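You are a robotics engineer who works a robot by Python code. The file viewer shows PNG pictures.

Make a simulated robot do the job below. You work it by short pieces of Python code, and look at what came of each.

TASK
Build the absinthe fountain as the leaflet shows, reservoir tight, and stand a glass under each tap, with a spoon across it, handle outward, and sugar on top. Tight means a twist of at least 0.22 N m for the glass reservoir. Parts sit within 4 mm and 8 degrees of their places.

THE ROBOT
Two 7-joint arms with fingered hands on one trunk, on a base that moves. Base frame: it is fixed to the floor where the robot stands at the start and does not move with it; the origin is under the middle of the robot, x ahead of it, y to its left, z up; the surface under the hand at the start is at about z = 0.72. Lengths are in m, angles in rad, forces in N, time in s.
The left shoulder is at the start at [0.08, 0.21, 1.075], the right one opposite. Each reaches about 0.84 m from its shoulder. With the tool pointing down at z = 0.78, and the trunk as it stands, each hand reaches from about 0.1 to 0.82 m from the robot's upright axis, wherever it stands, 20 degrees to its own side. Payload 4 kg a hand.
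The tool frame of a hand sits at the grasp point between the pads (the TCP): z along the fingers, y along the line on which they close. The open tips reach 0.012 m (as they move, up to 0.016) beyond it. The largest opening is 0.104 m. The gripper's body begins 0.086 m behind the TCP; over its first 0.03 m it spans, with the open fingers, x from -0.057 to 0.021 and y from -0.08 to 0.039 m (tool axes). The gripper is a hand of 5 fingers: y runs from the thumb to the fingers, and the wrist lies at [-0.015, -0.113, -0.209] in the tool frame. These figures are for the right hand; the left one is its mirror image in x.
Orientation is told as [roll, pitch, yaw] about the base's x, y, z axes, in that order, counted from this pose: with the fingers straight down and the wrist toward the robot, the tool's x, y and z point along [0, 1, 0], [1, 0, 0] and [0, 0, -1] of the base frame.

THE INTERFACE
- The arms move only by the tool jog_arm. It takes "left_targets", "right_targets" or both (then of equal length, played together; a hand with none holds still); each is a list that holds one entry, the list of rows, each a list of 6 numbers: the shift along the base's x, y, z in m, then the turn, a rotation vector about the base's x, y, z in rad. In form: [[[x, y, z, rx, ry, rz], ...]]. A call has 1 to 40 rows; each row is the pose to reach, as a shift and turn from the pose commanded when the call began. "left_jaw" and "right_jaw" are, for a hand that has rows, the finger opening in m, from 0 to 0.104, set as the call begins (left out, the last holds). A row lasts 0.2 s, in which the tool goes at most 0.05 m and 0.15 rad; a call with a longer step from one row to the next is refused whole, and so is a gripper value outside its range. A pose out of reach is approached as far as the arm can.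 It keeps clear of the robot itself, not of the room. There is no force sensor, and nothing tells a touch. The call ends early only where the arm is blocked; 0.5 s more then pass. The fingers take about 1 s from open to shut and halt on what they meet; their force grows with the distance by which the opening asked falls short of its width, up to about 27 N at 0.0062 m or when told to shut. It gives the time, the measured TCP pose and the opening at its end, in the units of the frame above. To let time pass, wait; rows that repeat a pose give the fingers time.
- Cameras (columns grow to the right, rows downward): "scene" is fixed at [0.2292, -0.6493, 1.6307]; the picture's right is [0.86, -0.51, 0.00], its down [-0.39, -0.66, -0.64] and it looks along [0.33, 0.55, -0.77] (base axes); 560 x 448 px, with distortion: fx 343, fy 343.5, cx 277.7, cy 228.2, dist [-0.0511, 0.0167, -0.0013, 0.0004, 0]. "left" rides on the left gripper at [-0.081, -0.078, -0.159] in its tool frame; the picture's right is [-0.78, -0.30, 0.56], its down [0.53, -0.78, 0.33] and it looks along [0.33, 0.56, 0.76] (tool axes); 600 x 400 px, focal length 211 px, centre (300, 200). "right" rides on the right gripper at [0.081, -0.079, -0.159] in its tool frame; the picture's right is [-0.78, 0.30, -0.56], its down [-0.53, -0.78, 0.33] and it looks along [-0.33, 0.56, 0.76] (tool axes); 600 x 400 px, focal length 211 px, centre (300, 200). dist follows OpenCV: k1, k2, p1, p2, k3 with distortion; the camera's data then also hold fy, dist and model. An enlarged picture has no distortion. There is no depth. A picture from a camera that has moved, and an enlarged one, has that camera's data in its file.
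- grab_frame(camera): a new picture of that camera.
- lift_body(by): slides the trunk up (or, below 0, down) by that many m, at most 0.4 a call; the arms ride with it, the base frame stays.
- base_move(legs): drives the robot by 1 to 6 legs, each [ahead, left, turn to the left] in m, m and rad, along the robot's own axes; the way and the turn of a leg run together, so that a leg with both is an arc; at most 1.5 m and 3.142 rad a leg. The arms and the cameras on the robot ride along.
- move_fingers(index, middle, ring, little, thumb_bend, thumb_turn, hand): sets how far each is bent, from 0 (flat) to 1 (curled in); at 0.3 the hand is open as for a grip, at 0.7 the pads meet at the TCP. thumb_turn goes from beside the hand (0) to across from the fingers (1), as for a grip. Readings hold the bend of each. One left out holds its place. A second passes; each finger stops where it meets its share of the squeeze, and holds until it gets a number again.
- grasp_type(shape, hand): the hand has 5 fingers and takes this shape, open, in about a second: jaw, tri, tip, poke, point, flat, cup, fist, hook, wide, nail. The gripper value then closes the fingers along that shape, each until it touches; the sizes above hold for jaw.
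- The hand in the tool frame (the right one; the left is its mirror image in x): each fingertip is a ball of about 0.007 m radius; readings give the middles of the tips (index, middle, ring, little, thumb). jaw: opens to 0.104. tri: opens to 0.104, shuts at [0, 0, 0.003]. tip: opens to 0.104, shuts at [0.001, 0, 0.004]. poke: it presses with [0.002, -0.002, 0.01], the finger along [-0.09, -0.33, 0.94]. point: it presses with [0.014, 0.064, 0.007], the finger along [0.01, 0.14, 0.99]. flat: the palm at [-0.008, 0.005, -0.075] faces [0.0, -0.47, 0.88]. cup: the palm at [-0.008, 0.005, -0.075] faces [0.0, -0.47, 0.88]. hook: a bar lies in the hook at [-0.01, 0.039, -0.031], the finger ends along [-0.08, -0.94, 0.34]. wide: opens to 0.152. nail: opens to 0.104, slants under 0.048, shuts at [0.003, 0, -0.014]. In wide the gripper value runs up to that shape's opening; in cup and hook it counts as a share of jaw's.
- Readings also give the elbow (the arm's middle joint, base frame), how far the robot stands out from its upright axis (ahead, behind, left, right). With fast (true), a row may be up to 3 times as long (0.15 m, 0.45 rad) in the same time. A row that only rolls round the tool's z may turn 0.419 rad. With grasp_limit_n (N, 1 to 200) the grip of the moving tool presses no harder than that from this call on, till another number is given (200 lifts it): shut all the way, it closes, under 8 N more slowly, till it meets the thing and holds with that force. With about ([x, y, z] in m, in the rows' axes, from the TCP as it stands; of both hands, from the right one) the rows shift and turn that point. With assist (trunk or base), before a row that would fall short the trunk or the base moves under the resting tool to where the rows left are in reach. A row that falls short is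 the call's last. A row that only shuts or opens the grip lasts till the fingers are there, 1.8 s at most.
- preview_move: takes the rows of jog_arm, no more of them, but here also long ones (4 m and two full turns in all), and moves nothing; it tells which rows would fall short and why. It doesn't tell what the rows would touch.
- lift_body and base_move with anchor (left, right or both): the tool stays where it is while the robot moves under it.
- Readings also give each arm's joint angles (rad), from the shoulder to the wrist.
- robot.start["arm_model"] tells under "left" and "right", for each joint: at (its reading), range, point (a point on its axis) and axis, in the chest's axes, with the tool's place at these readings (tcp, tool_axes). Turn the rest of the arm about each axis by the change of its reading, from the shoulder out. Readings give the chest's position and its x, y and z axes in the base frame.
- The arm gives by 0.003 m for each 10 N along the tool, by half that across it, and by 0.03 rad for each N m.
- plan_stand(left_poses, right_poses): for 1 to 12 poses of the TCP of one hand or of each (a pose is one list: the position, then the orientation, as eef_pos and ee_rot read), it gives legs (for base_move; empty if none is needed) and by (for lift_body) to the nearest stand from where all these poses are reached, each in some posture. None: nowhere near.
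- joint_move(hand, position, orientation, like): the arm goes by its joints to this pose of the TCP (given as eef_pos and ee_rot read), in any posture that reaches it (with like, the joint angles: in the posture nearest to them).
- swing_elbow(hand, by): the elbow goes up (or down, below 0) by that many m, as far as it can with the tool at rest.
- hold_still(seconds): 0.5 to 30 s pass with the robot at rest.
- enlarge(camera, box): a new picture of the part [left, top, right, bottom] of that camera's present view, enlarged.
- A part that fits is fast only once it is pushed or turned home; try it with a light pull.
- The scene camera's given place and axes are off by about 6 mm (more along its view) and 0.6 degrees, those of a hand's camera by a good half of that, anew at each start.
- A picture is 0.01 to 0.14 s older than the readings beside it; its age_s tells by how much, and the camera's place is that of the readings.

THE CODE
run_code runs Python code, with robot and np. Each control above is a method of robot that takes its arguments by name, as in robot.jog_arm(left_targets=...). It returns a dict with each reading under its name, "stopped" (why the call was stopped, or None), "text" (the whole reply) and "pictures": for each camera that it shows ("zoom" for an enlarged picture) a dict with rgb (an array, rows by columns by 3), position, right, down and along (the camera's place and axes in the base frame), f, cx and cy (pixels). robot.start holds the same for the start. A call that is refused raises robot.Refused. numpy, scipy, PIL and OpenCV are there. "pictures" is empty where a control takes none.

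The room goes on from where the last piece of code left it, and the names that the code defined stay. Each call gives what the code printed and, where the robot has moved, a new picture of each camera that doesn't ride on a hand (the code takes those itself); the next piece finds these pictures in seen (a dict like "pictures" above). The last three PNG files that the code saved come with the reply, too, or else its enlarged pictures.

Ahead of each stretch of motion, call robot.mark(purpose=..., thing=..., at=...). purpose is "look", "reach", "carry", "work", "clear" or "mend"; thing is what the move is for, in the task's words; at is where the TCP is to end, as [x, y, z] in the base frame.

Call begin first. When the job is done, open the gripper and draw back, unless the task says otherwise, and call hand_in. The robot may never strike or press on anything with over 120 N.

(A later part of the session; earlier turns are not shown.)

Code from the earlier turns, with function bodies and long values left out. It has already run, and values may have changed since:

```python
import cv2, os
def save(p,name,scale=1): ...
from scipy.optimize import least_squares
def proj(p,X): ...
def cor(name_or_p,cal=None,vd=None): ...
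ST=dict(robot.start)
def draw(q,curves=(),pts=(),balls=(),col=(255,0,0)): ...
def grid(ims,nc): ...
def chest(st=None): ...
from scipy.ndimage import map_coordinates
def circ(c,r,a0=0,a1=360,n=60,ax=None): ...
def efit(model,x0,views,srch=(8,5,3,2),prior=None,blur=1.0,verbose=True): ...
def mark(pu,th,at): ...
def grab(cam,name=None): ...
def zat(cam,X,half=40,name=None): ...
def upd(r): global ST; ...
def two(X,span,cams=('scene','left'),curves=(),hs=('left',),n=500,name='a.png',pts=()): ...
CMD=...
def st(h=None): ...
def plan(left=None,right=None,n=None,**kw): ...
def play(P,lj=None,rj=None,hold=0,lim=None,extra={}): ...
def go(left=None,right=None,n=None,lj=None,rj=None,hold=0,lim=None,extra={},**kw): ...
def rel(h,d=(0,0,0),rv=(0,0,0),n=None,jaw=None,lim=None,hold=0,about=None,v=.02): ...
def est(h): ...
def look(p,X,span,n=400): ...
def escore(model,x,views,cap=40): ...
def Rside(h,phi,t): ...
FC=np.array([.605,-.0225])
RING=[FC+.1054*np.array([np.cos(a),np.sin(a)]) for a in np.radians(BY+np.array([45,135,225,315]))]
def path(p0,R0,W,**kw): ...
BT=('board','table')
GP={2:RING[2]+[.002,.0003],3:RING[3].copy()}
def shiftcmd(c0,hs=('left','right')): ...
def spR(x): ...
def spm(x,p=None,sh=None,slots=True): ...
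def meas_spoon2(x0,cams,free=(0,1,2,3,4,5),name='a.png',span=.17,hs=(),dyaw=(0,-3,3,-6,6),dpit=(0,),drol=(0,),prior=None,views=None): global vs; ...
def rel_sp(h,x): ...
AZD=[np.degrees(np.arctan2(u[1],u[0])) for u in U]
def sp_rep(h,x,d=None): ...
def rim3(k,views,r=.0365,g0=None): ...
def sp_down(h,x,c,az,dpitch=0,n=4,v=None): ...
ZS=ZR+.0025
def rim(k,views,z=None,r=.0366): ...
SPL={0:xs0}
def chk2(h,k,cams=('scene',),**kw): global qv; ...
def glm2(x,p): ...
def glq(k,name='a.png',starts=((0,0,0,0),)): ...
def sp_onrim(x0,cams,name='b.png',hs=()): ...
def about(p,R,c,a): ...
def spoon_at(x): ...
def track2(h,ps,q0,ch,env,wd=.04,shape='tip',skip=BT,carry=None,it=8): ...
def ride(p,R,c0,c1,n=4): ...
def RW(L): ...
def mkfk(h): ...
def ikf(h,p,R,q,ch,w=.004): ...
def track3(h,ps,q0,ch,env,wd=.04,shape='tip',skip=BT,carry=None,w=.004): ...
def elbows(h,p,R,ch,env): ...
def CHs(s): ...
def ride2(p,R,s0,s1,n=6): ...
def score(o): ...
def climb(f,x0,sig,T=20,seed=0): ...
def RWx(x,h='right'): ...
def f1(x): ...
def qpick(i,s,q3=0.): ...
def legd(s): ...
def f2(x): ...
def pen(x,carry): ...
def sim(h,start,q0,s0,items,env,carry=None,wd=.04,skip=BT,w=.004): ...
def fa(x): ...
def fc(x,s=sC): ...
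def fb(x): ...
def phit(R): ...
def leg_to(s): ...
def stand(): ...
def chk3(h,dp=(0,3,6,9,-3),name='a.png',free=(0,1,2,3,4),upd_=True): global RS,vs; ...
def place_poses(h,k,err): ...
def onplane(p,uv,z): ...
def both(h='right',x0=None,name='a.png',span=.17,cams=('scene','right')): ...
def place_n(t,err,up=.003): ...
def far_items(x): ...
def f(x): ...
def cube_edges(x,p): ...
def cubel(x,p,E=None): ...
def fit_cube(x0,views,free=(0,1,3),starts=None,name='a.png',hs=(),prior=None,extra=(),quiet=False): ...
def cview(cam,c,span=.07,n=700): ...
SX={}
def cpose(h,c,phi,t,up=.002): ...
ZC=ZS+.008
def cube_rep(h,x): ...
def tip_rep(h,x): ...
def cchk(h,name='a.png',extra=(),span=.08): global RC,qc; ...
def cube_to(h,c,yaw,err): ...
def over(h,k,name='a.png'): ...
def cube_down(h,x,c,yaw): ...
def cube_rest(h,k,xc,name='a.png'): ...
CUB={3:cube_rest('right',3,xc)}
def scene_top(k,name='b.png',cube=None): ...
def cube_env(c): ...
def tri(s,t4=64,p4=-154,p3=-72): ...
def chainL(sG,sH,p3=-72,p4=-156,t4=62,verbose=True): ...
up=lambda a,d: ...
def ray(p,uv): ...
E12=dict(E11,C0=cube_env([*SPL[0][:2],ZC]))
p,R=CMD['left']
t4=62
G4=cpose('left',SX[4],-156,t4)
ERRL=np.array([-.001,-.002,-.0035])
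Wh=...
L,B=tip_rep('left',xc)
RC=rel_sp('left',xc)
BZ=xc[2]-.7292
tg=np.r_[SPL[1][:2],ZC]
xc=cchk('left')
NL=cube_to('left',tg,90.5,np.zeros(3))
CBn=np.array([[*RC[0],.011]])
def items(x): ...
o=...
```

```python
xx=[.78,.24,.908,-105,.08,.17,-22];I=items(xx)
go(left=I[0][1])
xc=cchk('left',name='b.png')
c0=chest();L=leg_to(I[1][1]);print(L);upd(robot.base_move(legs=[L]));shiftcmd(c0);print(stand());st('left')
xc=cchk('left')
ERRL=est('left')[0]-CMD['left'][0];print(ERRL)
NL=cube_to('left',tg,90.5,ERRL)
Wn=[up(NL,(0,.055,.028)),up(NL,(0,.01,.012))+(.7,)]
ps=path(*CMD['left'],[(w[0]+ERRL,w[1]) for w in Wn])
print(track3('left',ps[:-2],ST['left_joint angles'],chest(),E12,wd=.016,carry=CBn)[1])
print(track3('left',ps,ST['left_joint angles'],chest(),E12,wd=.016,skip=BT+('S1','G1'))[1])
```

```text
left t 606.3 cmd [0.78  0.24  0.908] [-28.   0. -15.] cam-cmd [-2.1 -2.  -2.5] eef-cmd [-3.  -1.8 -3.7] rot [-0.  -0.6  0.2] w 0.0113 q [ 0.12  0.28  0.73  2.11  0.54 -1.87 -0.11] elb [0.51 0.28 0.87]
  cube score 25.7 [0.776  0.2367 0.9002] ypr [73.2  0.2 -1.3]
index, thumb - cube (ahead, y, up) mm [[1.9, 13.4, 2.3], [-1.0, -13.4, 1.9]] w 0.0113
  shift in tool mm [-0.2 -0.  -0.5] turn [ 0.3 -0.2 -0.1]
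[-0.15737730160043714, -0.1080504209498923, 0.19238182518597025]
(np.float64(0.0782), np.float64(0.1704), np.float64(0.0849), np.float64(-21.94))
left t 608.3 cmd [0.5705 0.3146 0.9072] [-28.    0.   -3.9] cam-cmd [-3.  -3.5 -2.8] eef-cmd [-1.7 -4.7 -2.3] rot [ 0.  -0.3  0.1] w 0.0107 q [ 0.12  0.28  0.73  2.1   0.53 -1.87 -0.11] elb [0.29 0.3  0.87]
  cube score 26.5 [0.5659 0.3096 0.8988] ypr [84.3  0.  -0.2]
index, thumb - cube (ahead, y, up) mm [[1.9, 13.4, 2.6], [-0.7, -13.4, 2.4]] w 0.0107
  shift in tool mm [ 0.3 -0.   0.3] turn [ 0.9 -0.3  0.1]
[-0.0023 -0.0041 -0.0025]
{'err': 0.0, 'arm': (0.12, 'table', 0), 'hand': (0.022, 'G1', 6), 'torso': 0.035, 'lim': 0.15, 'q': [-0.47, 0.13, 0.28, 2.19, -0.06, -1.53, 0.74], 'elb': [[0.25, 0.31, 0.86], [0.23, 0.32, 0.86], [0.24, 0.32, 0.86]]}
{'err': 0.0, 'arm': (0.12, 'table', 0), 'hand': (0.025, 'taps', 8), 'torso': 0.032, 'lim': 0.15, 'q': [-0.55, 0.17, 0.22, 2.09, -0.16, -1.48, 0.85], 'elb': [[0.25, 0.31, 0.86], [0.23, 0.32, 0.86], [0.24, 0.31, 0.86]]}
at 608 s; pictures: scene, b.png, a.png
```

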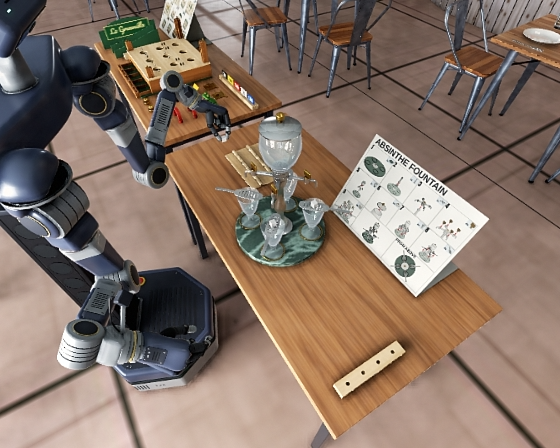

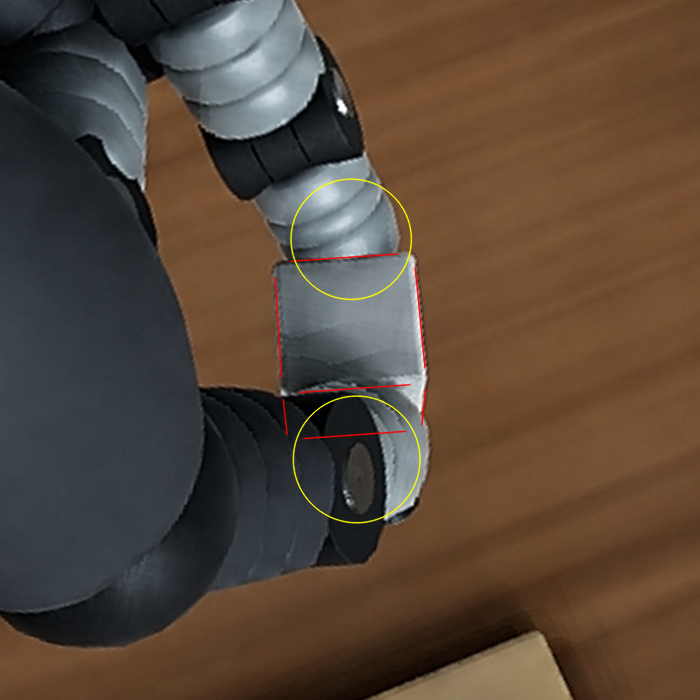

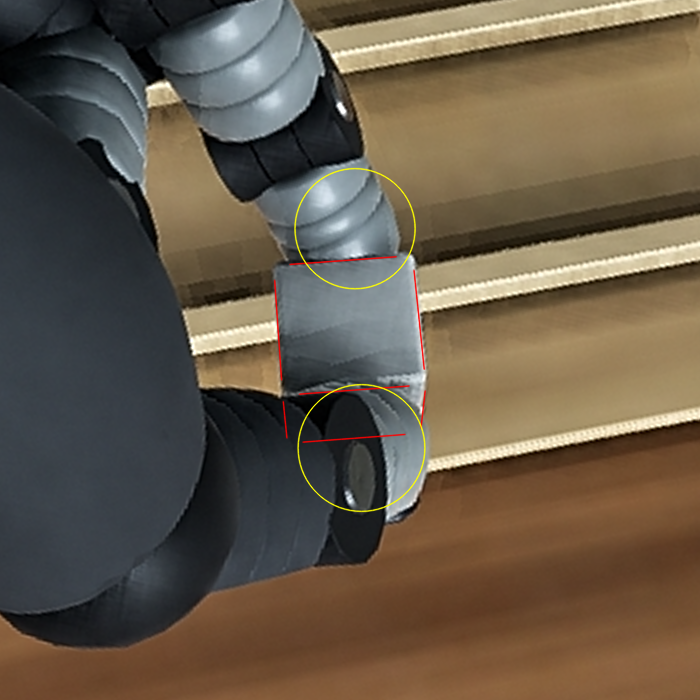

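```python
go(left=Wn,hold=1)
xc,xs,g=over('left',1)
```

```text
left t 611.0 cmd [0.5345 0.0665 0.8919] [-28.    0.    2.3] cam-cmd [ 0.2 -4.1 -2.7] eef-cmd [-0.1 -4.8 -1.8] rot [ 0.3 -0.2 -0.2] w 0.0126 q [-0.54  0.18  0.21  2.09 -0.17 -1.48  0.84] elb [0.25 0.31 0.86]
  score 21.7 [0.5308 0.0511 0.864 ] ypr [134.3   0.    0. ]
  cube score 26.9 [0.5338 0.0601 0.8836] ypr [90.8  2.8  4.1]
index, thumb - cube (ahead, y, up) mm [[1.2, 13.0, 2.5], [-0.4, -13.0, 3.7]] w 0.0126
  shift in tool mm [-0.7  0.4  0.2] turn [4.2 3.  0.4]
spoon-SPL [0.  0.2] rim-spoon [-1.8 -1.5] cube - place (x,y,z) [ 3.   9.  11.9]
at 611 s; pictures: scene, c.png, b.png, a.png
```

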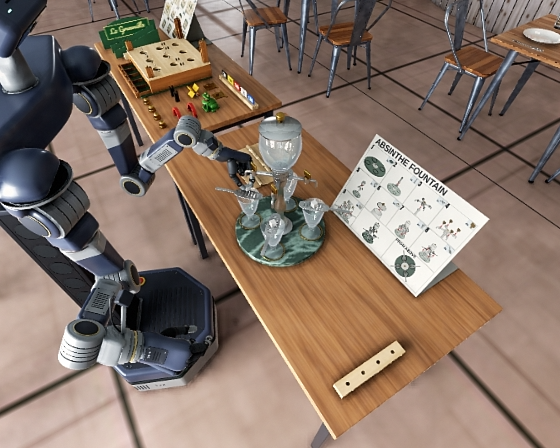

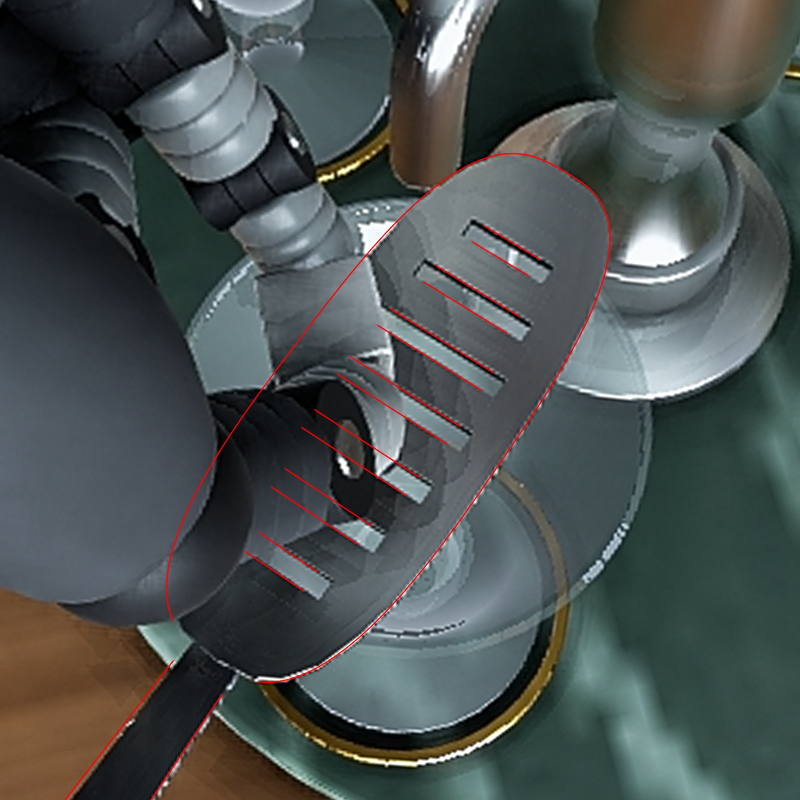

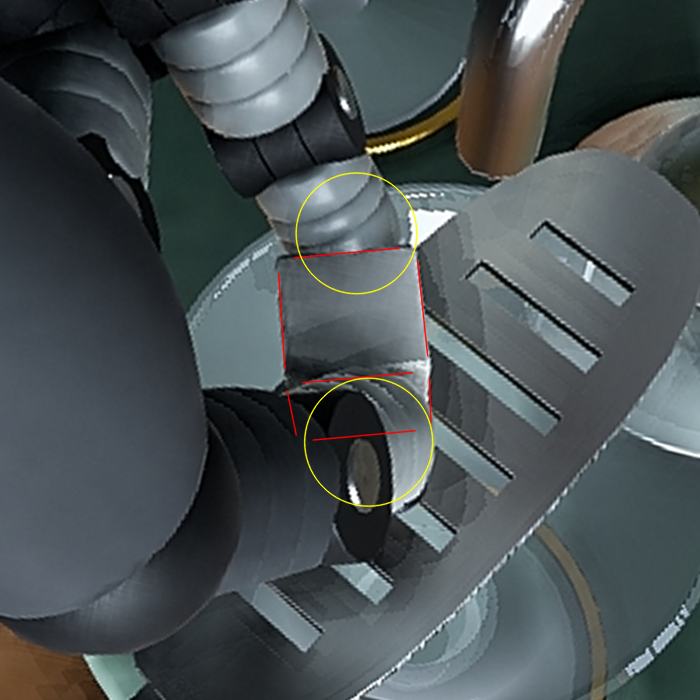

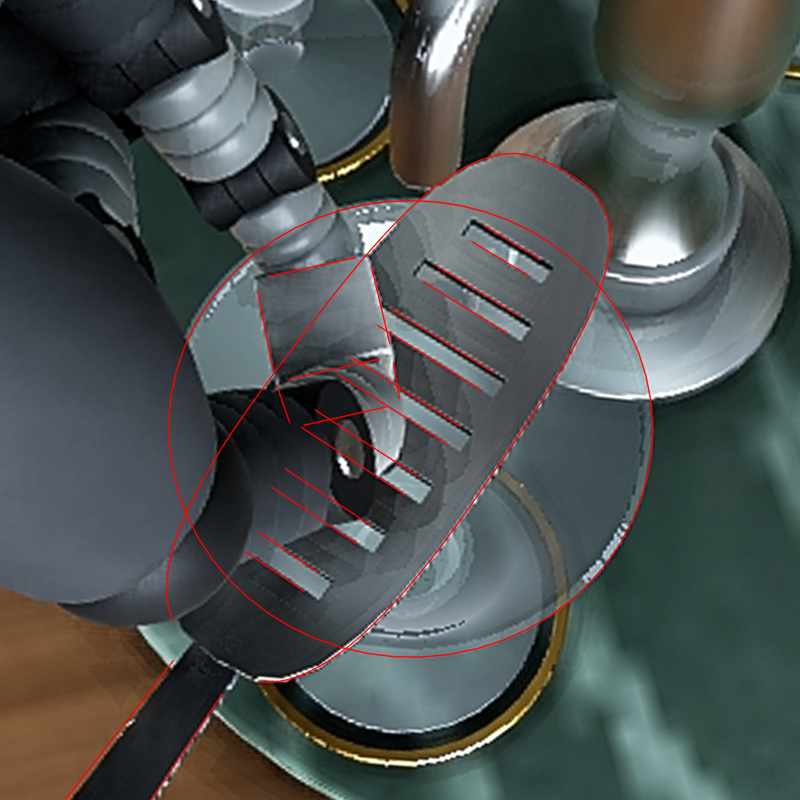

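```python
cube_down('left',xc,np.r_[xs[:2]+[-.0004,-.0002],ZC-.0002],90.8)
xc,xs,g=over('left',1)
```

```text
left t 612.3 cmd [0.5312 0.0573 0.8797] [-28.    0.    2.3] cam-cmd [-0.6 -4.1 -1.6] eef-cmd [ 0.  -3.6 -2.7] rot [ 0.2 -0.1 -0.1] w 0.0126 q [-0.56  0.15  0.2   2.07 -0.19 -1.44  0.89] elb [0.24 0.31 0.86]
  score 20.4 [0.5306 0.0505 0.864 ] ypr [134.4   0.    0. ]
  cube score 26.4 [0.5296 0.051  0.8728] ypr [90.5  3.3  5. ]
index, thumb - cube (ahead, y, up) mm [[1.2, 13.0, 2.2], [-0.2, -13.0, 3.5]] w 0.0126
  shift in tool mm [ 0.   0.  -0.3] turn [ 0.8  0.5 -0.4]
spoon-SPL [-0.2 -0.4] rim-spoon [-0.6 -1. ] cube - place (x,y,z) [-1.   0.5  1.1]
at 612 s; pictures: scene, c.png, b.png, a.png
```

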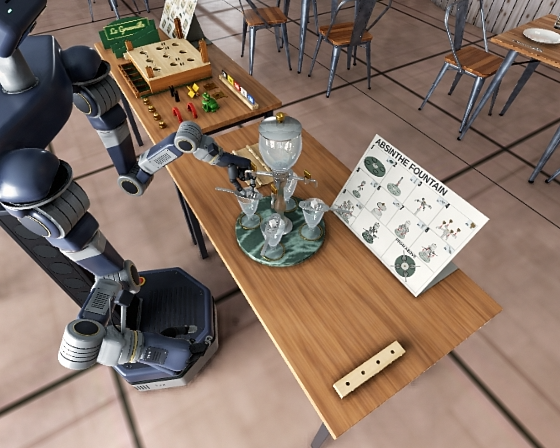

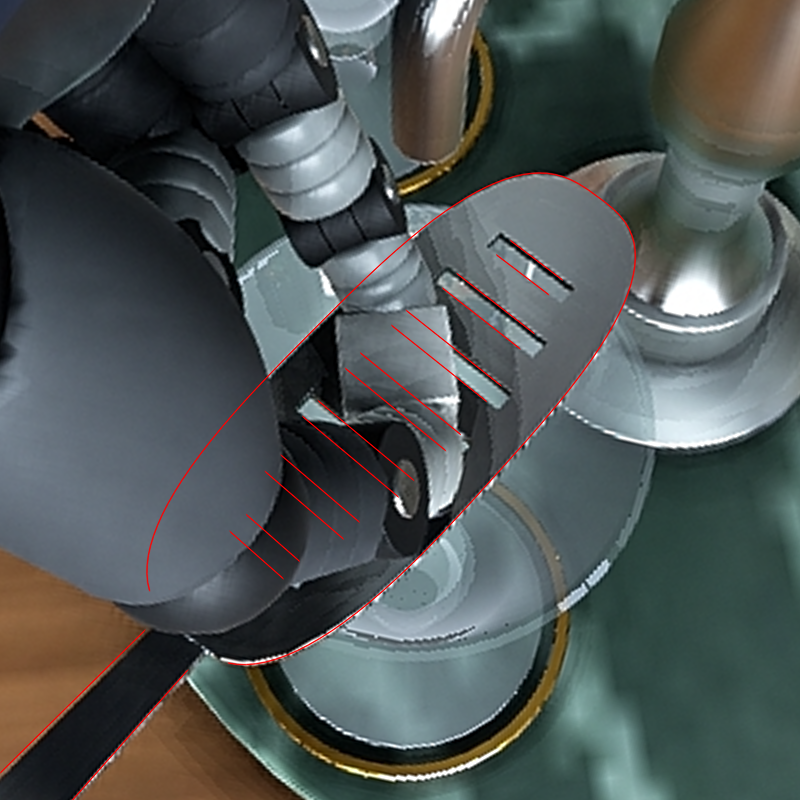

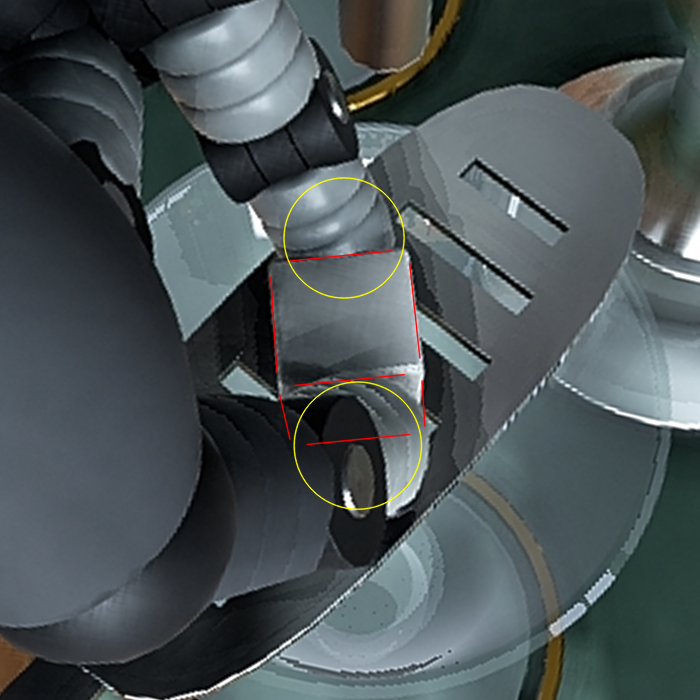

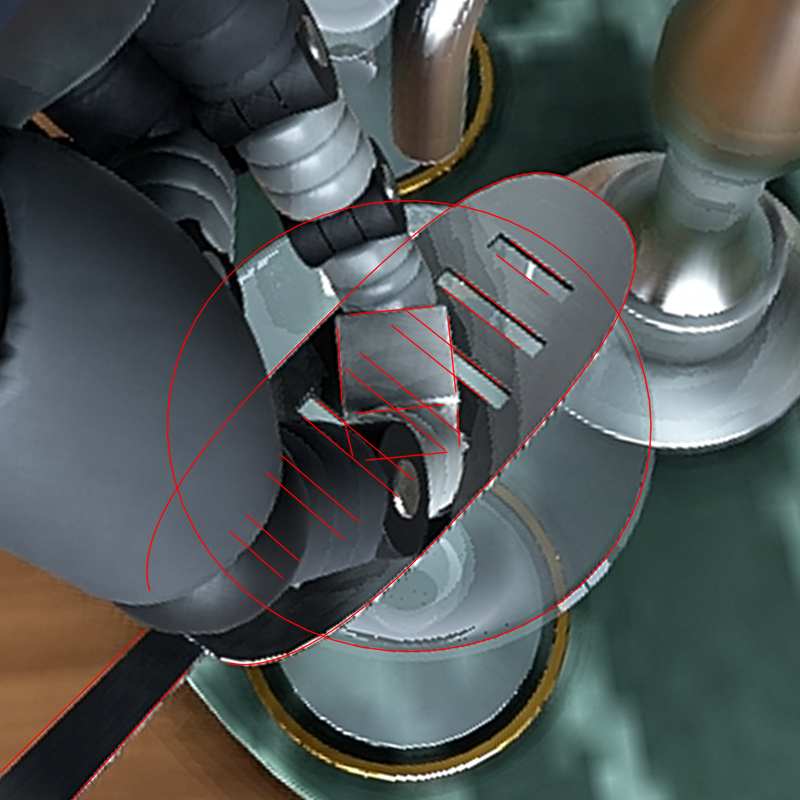

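```python
pk=np.array([.50,.33,.95])
mark('clear','sugar cube on the near-left spoon',pk)
rel('left',n=1,jaw=.028,hold=1)
CUB[1]=cube_rest('left',1,xc)
p,R=CMD['left'];E13=dict(E12,C1=cube_env([*SPL[1][:2],ZC]))
Wo=[(p-R[:,2]*.028,R,.5),(np.array([.535,.14,.925]),R),(pk,Rside('left',-75,48))]
q,o=sim('left',Wo[0][:2],ST['left_joint angles'],stand(),[('w',Wo[1:])],E13,wd=.03);print(o)
```

```text
left t 614.0 cmd [0.5312 0.0573 0.8797] [-28.    0.    2.3] cam-cmd [-0.6 -4.2 -1.8] eef-cmd [ 0.  -3.6 -2.9] rot [ 0.2 -0.1 -0.1] w 0.0292 q [-0.56  0.15  0.2   2.07 -0.19 -1.44  0.89] elb [0.24 0.31 0.86]
  score 20.9 [0.5305 0.0502 0.864 ] ypr [134.5   0.    0. ]
  cube score 37.2 [0.5302 0.0514 0.8717] ypr [91.4  0.   0. ]
  cube score 37.2 [0.5302 0.0514 0.8717] ypr [91.4  0.   0. ]
index, thumb - cube (ahead, y, up) mm [[-0.0, 21.5, 3.1], [-0.5, -21.6, 3.8]] w 0.0292
spoon-SPL [-0.3 -0.6] cube - blade middle [-0.3  1.2] yaw 91.4
{'err': 0.0, 'arm': (0.14, 'S1', 0), 'hand': (0.028, 'C1', 0), 'torso': 0.031, 'lim': 0.11, 'q': [0.19, 0.0, 0.94, 2.4, 0.89, -1.82, 0.27], 'elb': [[0.24, 0.31, 0.86], [0.2, 0.33, 0.86], [0.21, 0.32, 0.86]], 'n': [9], 'xmin': 0.5, 'ends': [[0.5, 0.33, 0.95]]}
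at 614 s; pictures: scene, c.png, a.png
```

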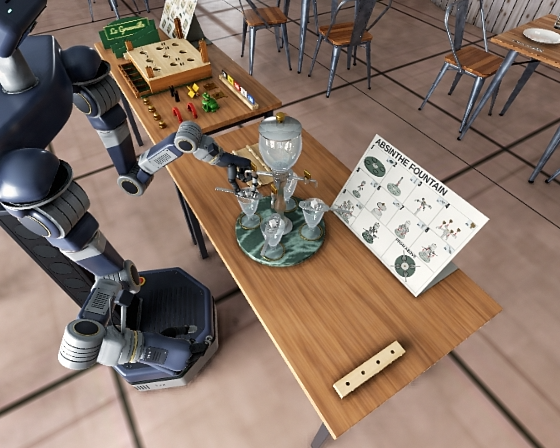

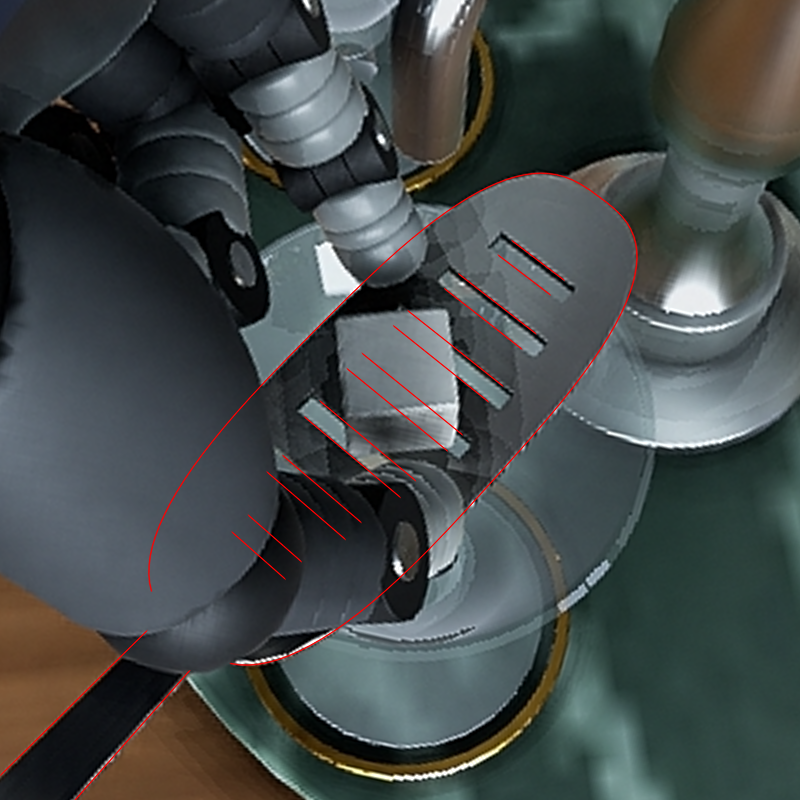

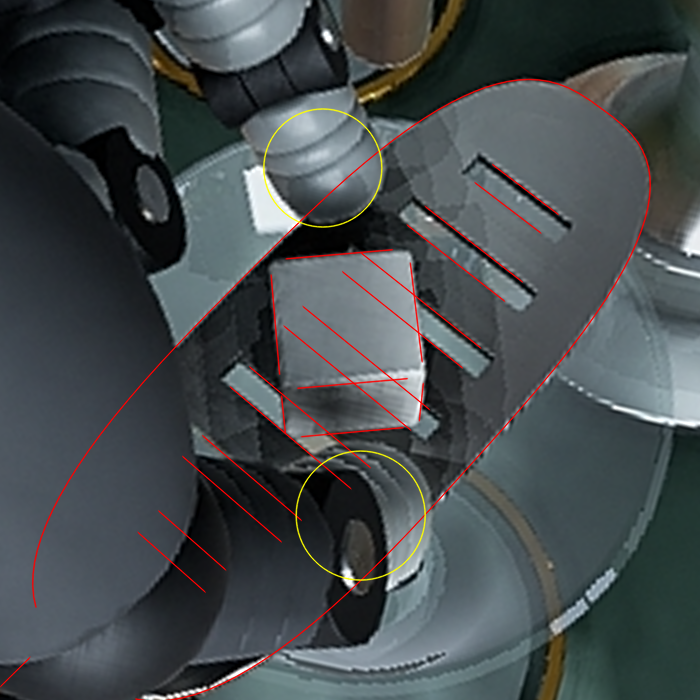

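```python
pk=np.array([.53,.34,.95]);mark('clear','sugar cube on the near-left spoon',pk)
P=plan(left=[(p-R[:,2]*.028,R,.5),(np.array([.535,.14,.925]),R),(pk,Rside('left',-75,48))])['left']
k=next(i for i,(a,b) in enumerate(P) if a[1]>.125)+1
play({'left':P[:k]})
play({'left':P[k:],'right':[CMD['right']]*(len(P)-k)},lj=.09,rj=.09)
ims=[scene_top(k,cube=np.r_[CUB[k][:3],np.radians(1),0,0]) for k in (1,2,3)]
save(grid([cv2.resize(i,(600,600)) for i in ims],3),'a.png')
o=two(np.r_[FC[:2],.93],.62,cams=('scene',),hs=(),n=1100,name='b.png')
o=two(np.r_[FC[:2],.90],.45,cams=('left',),hs=(),n=1100,name='c.png')
```

```text
left t 615.4 cmd [0.534  0.1377 0.9226] [-28.7  -0.1   2.9] cam-cmd [ 1.6 -2.5 -1.8] eef-cmd [ 1.9 -2.1 -2.3] rot [ 0.1 -0.4 -0.3] w 0.0292 q [-0.38  0.14  0.33  2.27  0.02 -1.61  0.65] elb [0.24 0.31 0.86]
left t 617.6 cmd [0.53 0.34 0.95] [-42.  -0.  15.] cam-cmd [-0.  -5.  -2.8] eef-cmd [-0.6 -4.5 -2.9] rot [ 0.1 -0.3  0. ] w 0.0908 q [ 0.21  0.1   0.87  2.33  0.79 -1.82  0.25] elb [0.24 0.32 0.86]
right t 617.6 cmd [ 0.2219 -0.3105  0.8992] [ 45.    0.  -61.9] cam-cmd [ 3.  -3.4 -2.5] eef-cmd [ 2.4 -5.  -2.1] rot [-0.7  0.1  0.1] w 0.0929 q [ 0.44  0.08  0.96  2.08  0.94 -1.81 -0.04] elb [ 0.09 -0.05  0.86]
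  score 34.3 [0.5306 0.0506 0.864 ] ypr [134.6   0.    0. ]
  cube score 24.7 [0.5308 0.0518 0.8717] ypr [3.6 0.  0. ]
k 1 rim-ring [ 0.2 -0.1] spoon-rim [1.4 0.1] spoon yaw err -1.6 cube-spoon [0.2 1.2] yaw 3.6
  score 31.3 [ 0.5346 -0.0973  0.8637] ypr [-135.1    0.     0. ]
  cube score 26.0 [ 0.5351 -0.0977  0.8717] ypr [0.7 0.  0. ]
k 2 rim-ring [1.6 0.8] spoon-rim [1.  0.5] spoon yaw err -1.3 cube-spoon [ 0.5 -0.4] yaw 0.7
  score 32.7 [ 0.6807 -0.0963  0.8637] ypr [-43.6   0.    0. ]
  cube score 27.3 [ 0.681  -0.096   0.8717] ypr [4.2 0.  0. ]
k 3 rim-ring [-0.1  0.4] spoon-rim [-0.2 -1.2] spoon yaw err 0.2 cube-spoon [0.3 0.3] yaw 4.2
at 618 s; pictures: scene, a.png, b.png, c.png
```

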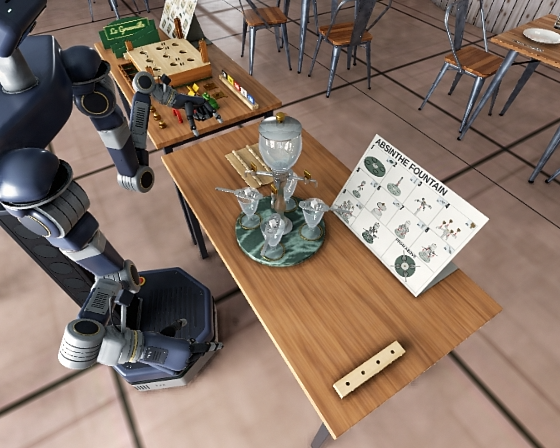

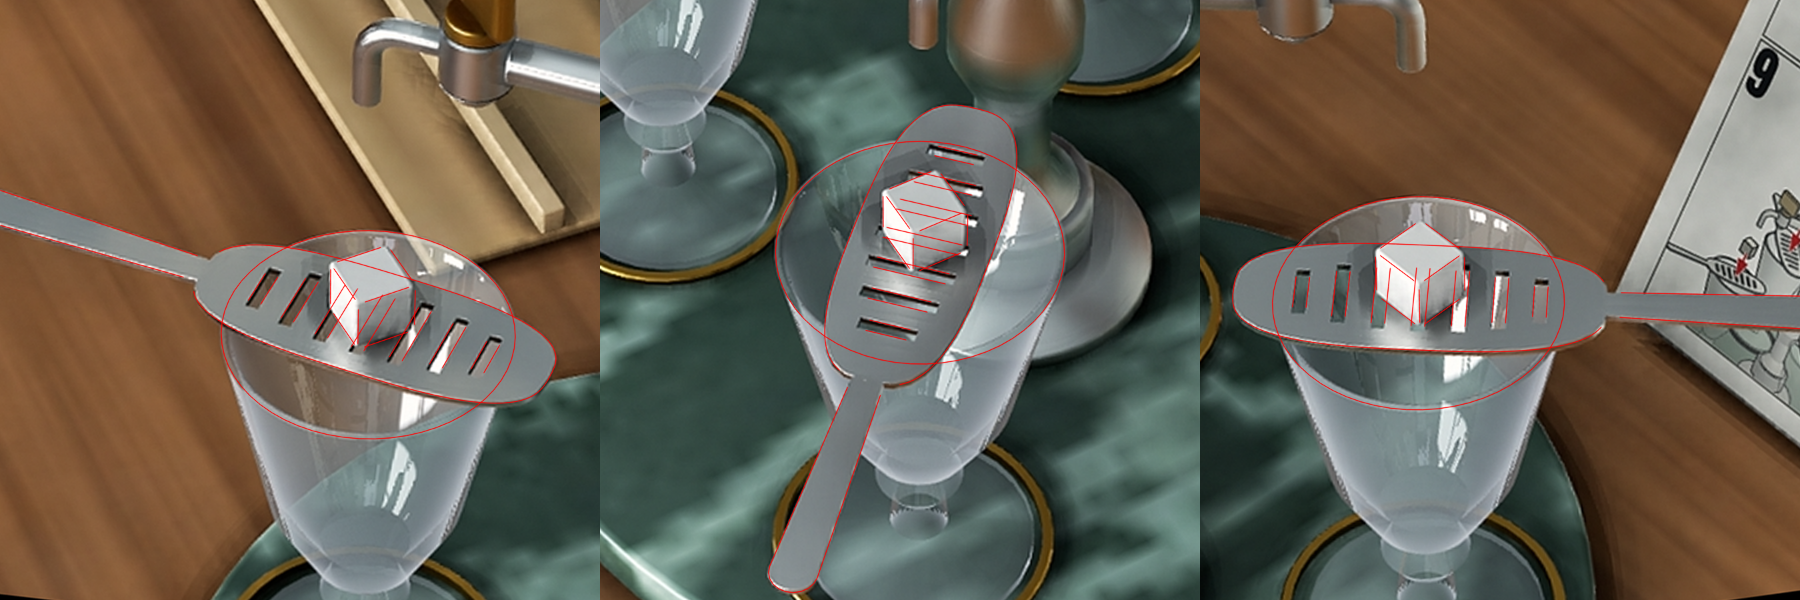

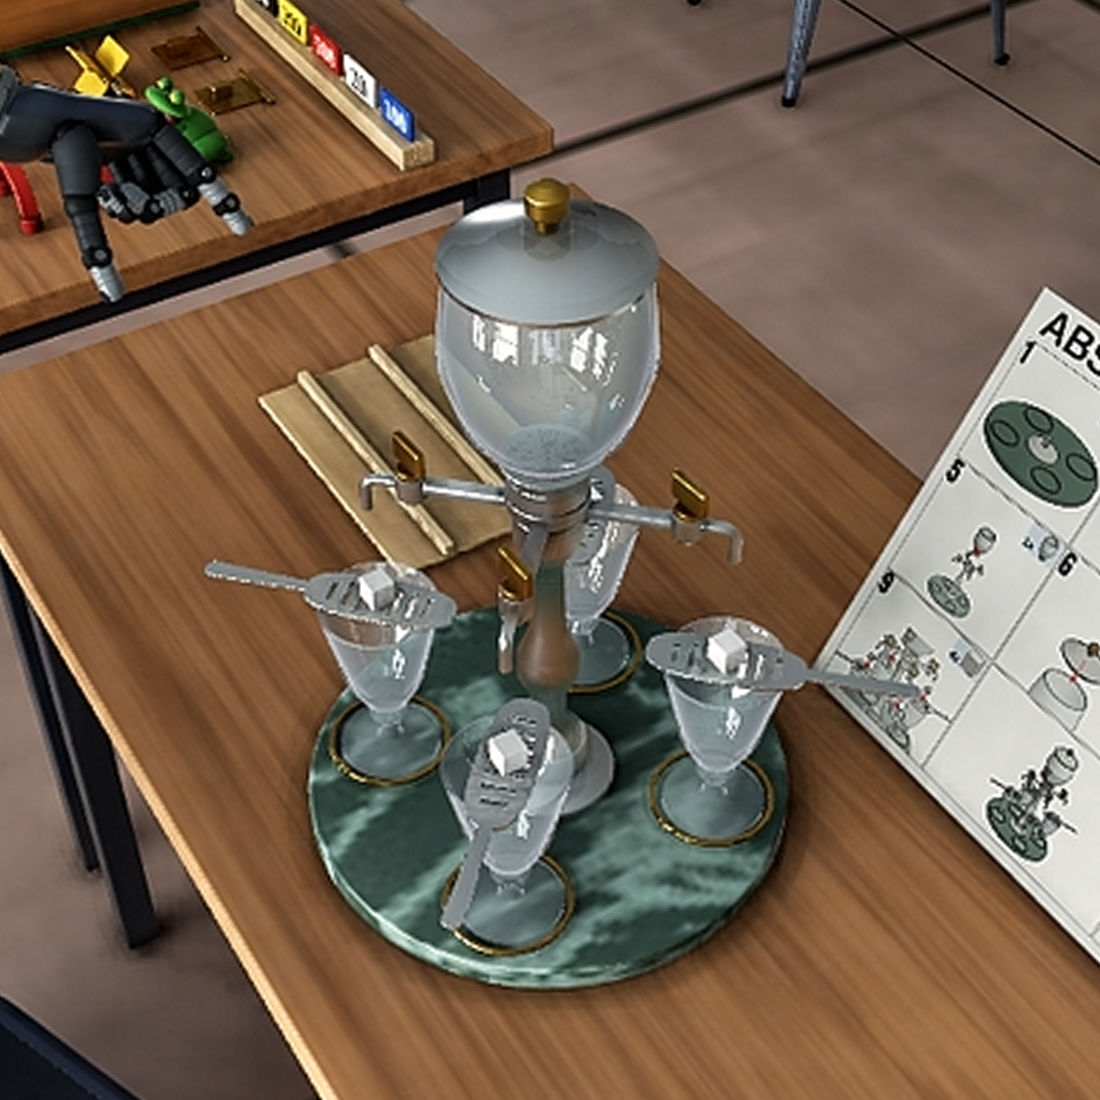

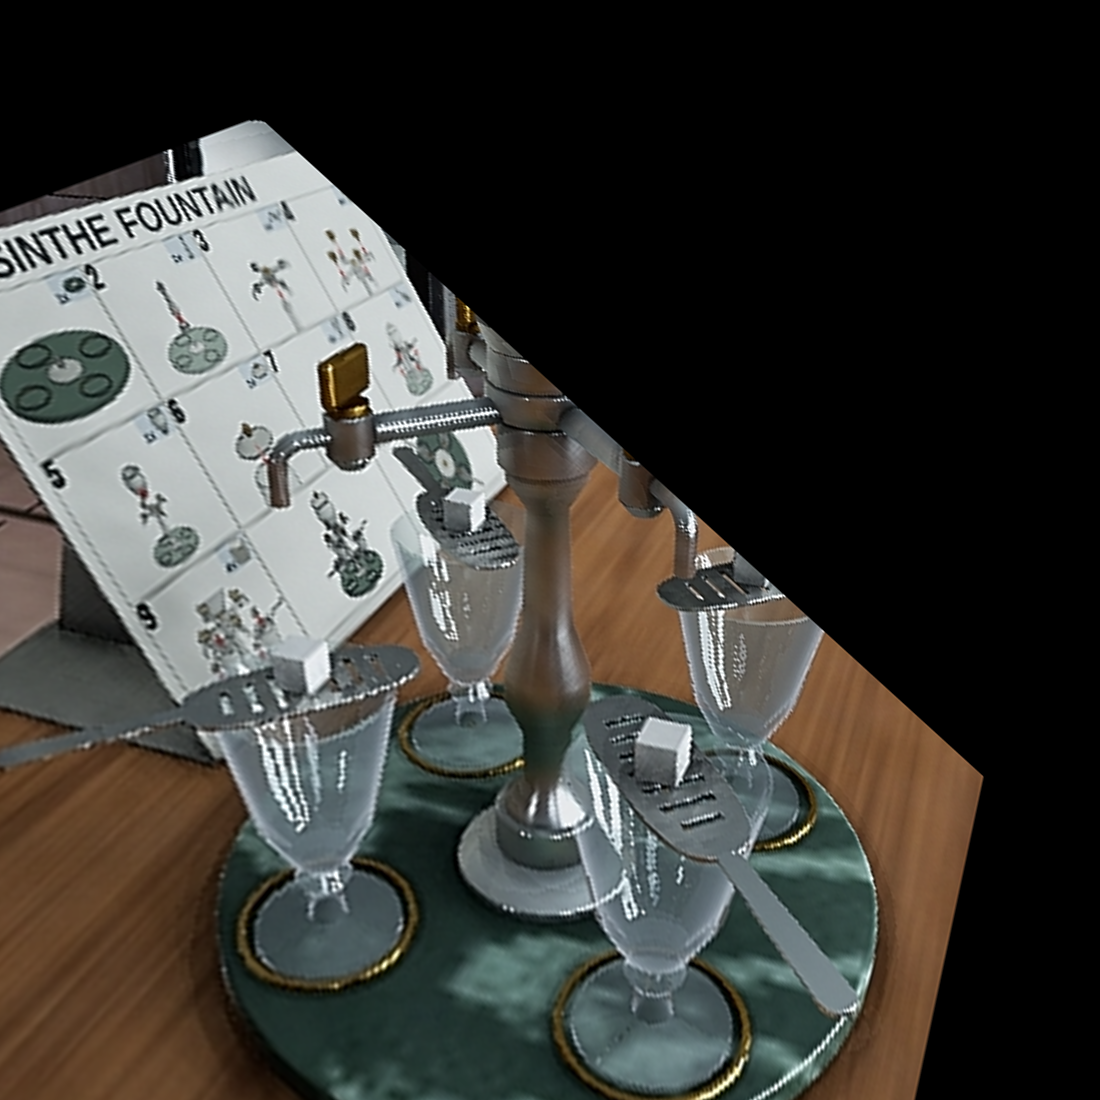

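```python
for c in ('left','right'):
    p=cor(grab(c));print(c,np.round(p['position'],3),[proj(p,np.r_[RING[k],z])[0].round().tolist() for k in range(4) for z in (.737,.87)])
    save(cv2.resize(p['rgb'],None,fx=1.6,fy=1.6),c+'.png')
```

```text
left [0.443 0.363 1.116] [[414.0, 225.0], [455.0, 186.0], [446.0, 296.0], [512.0, 270.0], [517.0, 293.0], [604.0, 268.0], [474.0, 225.0], [528.0, 188.0]]
right [ 0.144 -0.267  1.064] [[23.0, 268.0], [-80.0, 235.0], [26.0, 327.0], [-109.0, 309.0], [119.0, 260.0], [41.0, 222.0], [101.0, 218.0], [35.0, 177.0]]
at 618 s; pictures: left.png, right.png
```

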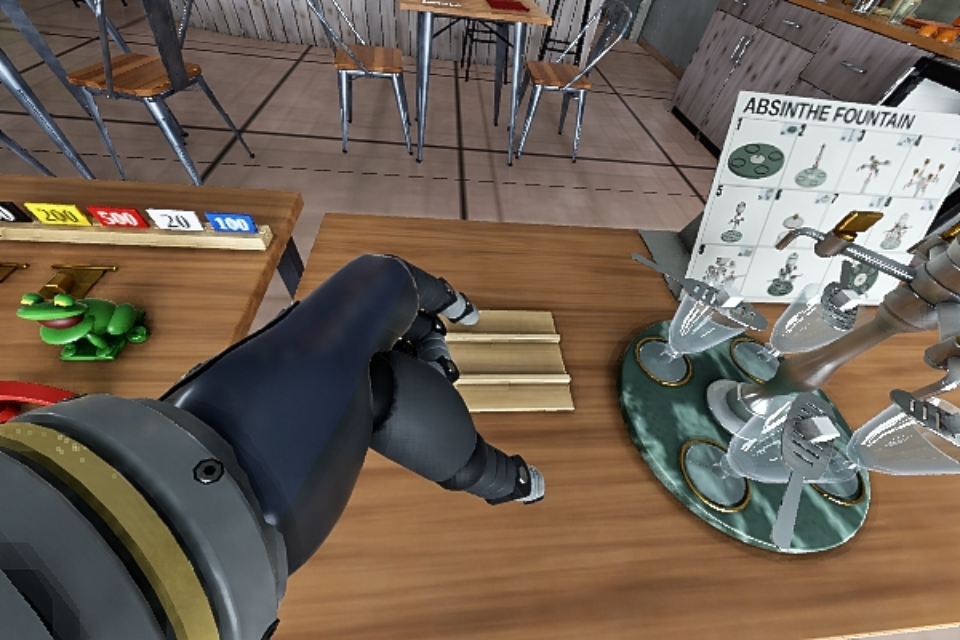

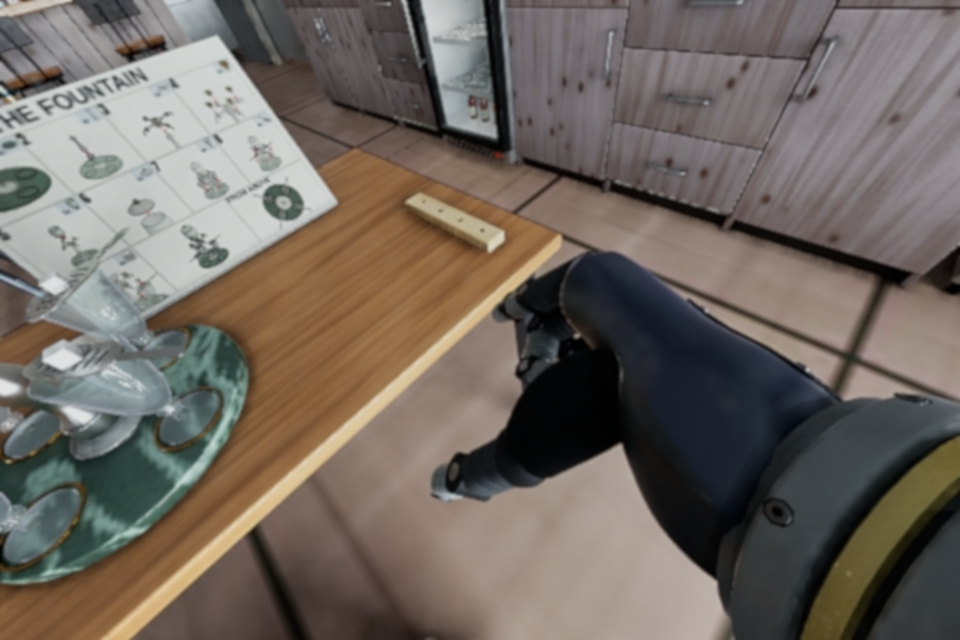

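```python
def ringfit(q,k,z=.7372):
    c=np.array(RING[k],float);g=cv2.GaussianBlur(q['rgb'].astype(np.float32),(0,0),1.2);gold=np.clip(g[...,0]-g[...,2],0,None)
    for it in range(3):
        a=np.radians(np.arange(0,360,3));rr=np.arange(.0335,.0425,.0001);P=np.array([[[c[0]+r*np.cos(t),c[1]+r*np.sin(t),z] for r in rr] for t in a]);uv=proj(q,P.reshape(-1,3))
        I=map_coordinates(gold,[uv[:,1],uv[:,0]],order=1).reshape(len(a),-1);mx=I.max(1);W=(I>np.maximum(mx[:,None]*.4,8));ok=(mx>22)&~W[:,0]&~W[:,-1]
        r=(W*rr).sum(1)/np.maximum(W.sum(1),1)
        o=least_squares(lambda x:(x[2]+x[0]*np.cos(a)+x[1]*np.sin(a)-r)[ok]*1e3,[0,0,.038],loss='soft_l1',f_scale=.2);c=c+o.x[:2]
    return c,o.x[2],ok.sum(),np.median(np.abs(o.fun))
def audit(cam,k):
    z=cor(zat(cam,np.r_[RING[k],.74],24 if cam=='scene' else 40));q=look(z,np.r_[RING[k],.737],.1,700);c,r,n,e=ringfit(q,k)
    qg=two(np.r_[RING[k],.80],.19,cams=(cam,),hs=(),n=900,name='c.png')[0][1];m=lambda x,p:glm2(np.r_[x[:2],.737,x[2:]],p)
    b=[]
    for s in ((0,0),(.0015,0),(-.0015,0),(0,.0015),(0,-.0015)):
        x=efit(m,np.r_[GP[k]+(c-RING[k])+s,0,0],[qg],srch=(10,7,5,3,2),verbose=False);b.append((escore(m,x,[qg]),x))
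    xg=max(b,key=lambda a:a[0])[1];rm=xg[:2]+xg[2:]*.124
    qs=two(np.r_[SPL[k][:2],ZS]+spR(SPL[k])[:,0]*.025,.17,cams=(cam,),hs=(),n=800,name='c.png')[0][1]
    x0=np.array(SPL[k],float);x0[2]=ZS;x0[:2]+=c-RING[k];xs=meas_spoon2(x0,None,views=[qs],free=(0,1,3),dyaw=(0,),name='c.png')
    qc_=cview(cam,np.r_[xs[:2],ZC],.07);xc_=fit_cube(np.r_[xs[:2],ZC,np.radians(1.5),0,0],[qc_],name='c.png',quiet=True)
    f=lambda v:((v[:2]-c)*1e3).round(1)
    print(cam,k,'ring-RING',((c-RING[k])*1e3).round(1),'r %.4f n %d e %.2f'%(r,n,e),'| from ring: foot',f(xg),'rim',f(rm),'spoon',f(xs),'cube',f(xc_),'| yaw err spoon %.1f cube %.1f'%((np.degrees(xs[3])-AZD[k]+180)%360-180,np.degrees(xc_[3])-1.2))
    return np.hstack([cv2.resize(i,(450,450)) for i in (draw(q,[circ(np.r_[c,.7372],r)],[]),draw(qg,m(xg,qg),[]),draw(qs,spm(xs),[]),draw(qc_,cubel(xc_,qc_),[]))])
R1=[audit(c,k) for c,k in (('scene',2),('right',2),('left',0))]
R2=[audit(c,k) for c,k in (('scene',1),('left',1),('scene',3))]
save(np.vstack(R1),'a.png');save(np.vstack(R2),'b.png')
```

```text
  score 32.8 [ 0.5347 -0.0972  0.8637] ypr [-135.1    0.     0. ]
  cube score 26.8 [ 0.5352 -0.0976  0.8717] ypr [0.7 0.  0. ]
scene 2 ring-RING [0.7 1.6] r 0.0374 n 88 e 0.06 | from ring: foot [ 1.2 -0.1] rim [ 1.  -0.2] spoon [ 2.  -0.3] cube [ 2.5 -0.7] | yaw err spoon -1.2 cube -0.5
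  score 24.8 [ 0.5322 -0.0975  0.8637] ypr [-135.6    0.     0. ]
  cube score 30.9 [ 0.5325 -0.0979  0.8717] ypr [0.5 0.  0. ]
right 2 ring-RING [-0.4  1. ] r 0.0374 n 108 e 0.12 | from ring: foot [ 1.1 -0.2] rim [-1.5 -0.5] spoon [ 0.6 -0. ] cube [ 1.  -0.4] | yaw err spoon -1.8 cube -0.7
  score 29.1 [0.6761 0.0549 0.8637] ypr [48.2  0.   0. ]
  cube score 24.7 [0.6775 0.0534 0.8717] ypr [-0.7  0.   0. ]
left 0 ring-RING [ 0.9 -1. ] r 0.0375 n 107 e 0.07 | from ring: foot [-1.5  2.2] rim [-0.8  1. ] spoon [-2.8  2.4] cube [-1.4  0.9] | yaw err spoon 2.0 cube -1.9
  score 35.8 [0.5309 0.0509 0.8637] ypr [134.6   0.    0. ]
  cube score 26.1 [0.5306 0.0515 0.8717] ypr [3.7 0.  0. ]
scene 1 ring-RING [0.4 1.3] r 0.0373 n 103 e 0.07 | from ring: foot [-0.3 -1.9] rim [ 0.3 -0.5] spoon [ 1.5 -1. ] cube [ 1.3 -0.3] | yaw err spoon -1.5 cube 2.5
  score 32.5 [0.5317 0.0508 0.8637] ypr [134.6   0.    0. ]
  cube score 31.8 [0.5312 0.052  0.8717] ypr [1.2 0.  0. ]
left 1 ring-RING [ 1.  -1.1] r 0.0375 n 104 e 0.06 | from ring: foot [0.1 0.4] rim [-0.3  0.5] spoon [1.7 1.5] cube [1.2 2.7] | yaw err spoon -1.6 cube 0.0
  score 33.8 [ 0.6805 -0.0963  0.8637] ypr [-43.7   0.    0. ]
  cube score 28.5 [ 0.681  -0.096   0.8717] ypr [4. 0. 0.]
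scene 3 ring-RING [0.3 1.8] r 0.0374 n 101 e 0.06 | from ring: foot [-0.3 -2.1] rim [ 0.7 -0.9] spoon [-0.8 -2.5] cube [-0.3 -2.3] | yaw err spoon 0.2 cube 2.8
at 618 s; pictures: c.png, a.png, b.png
```

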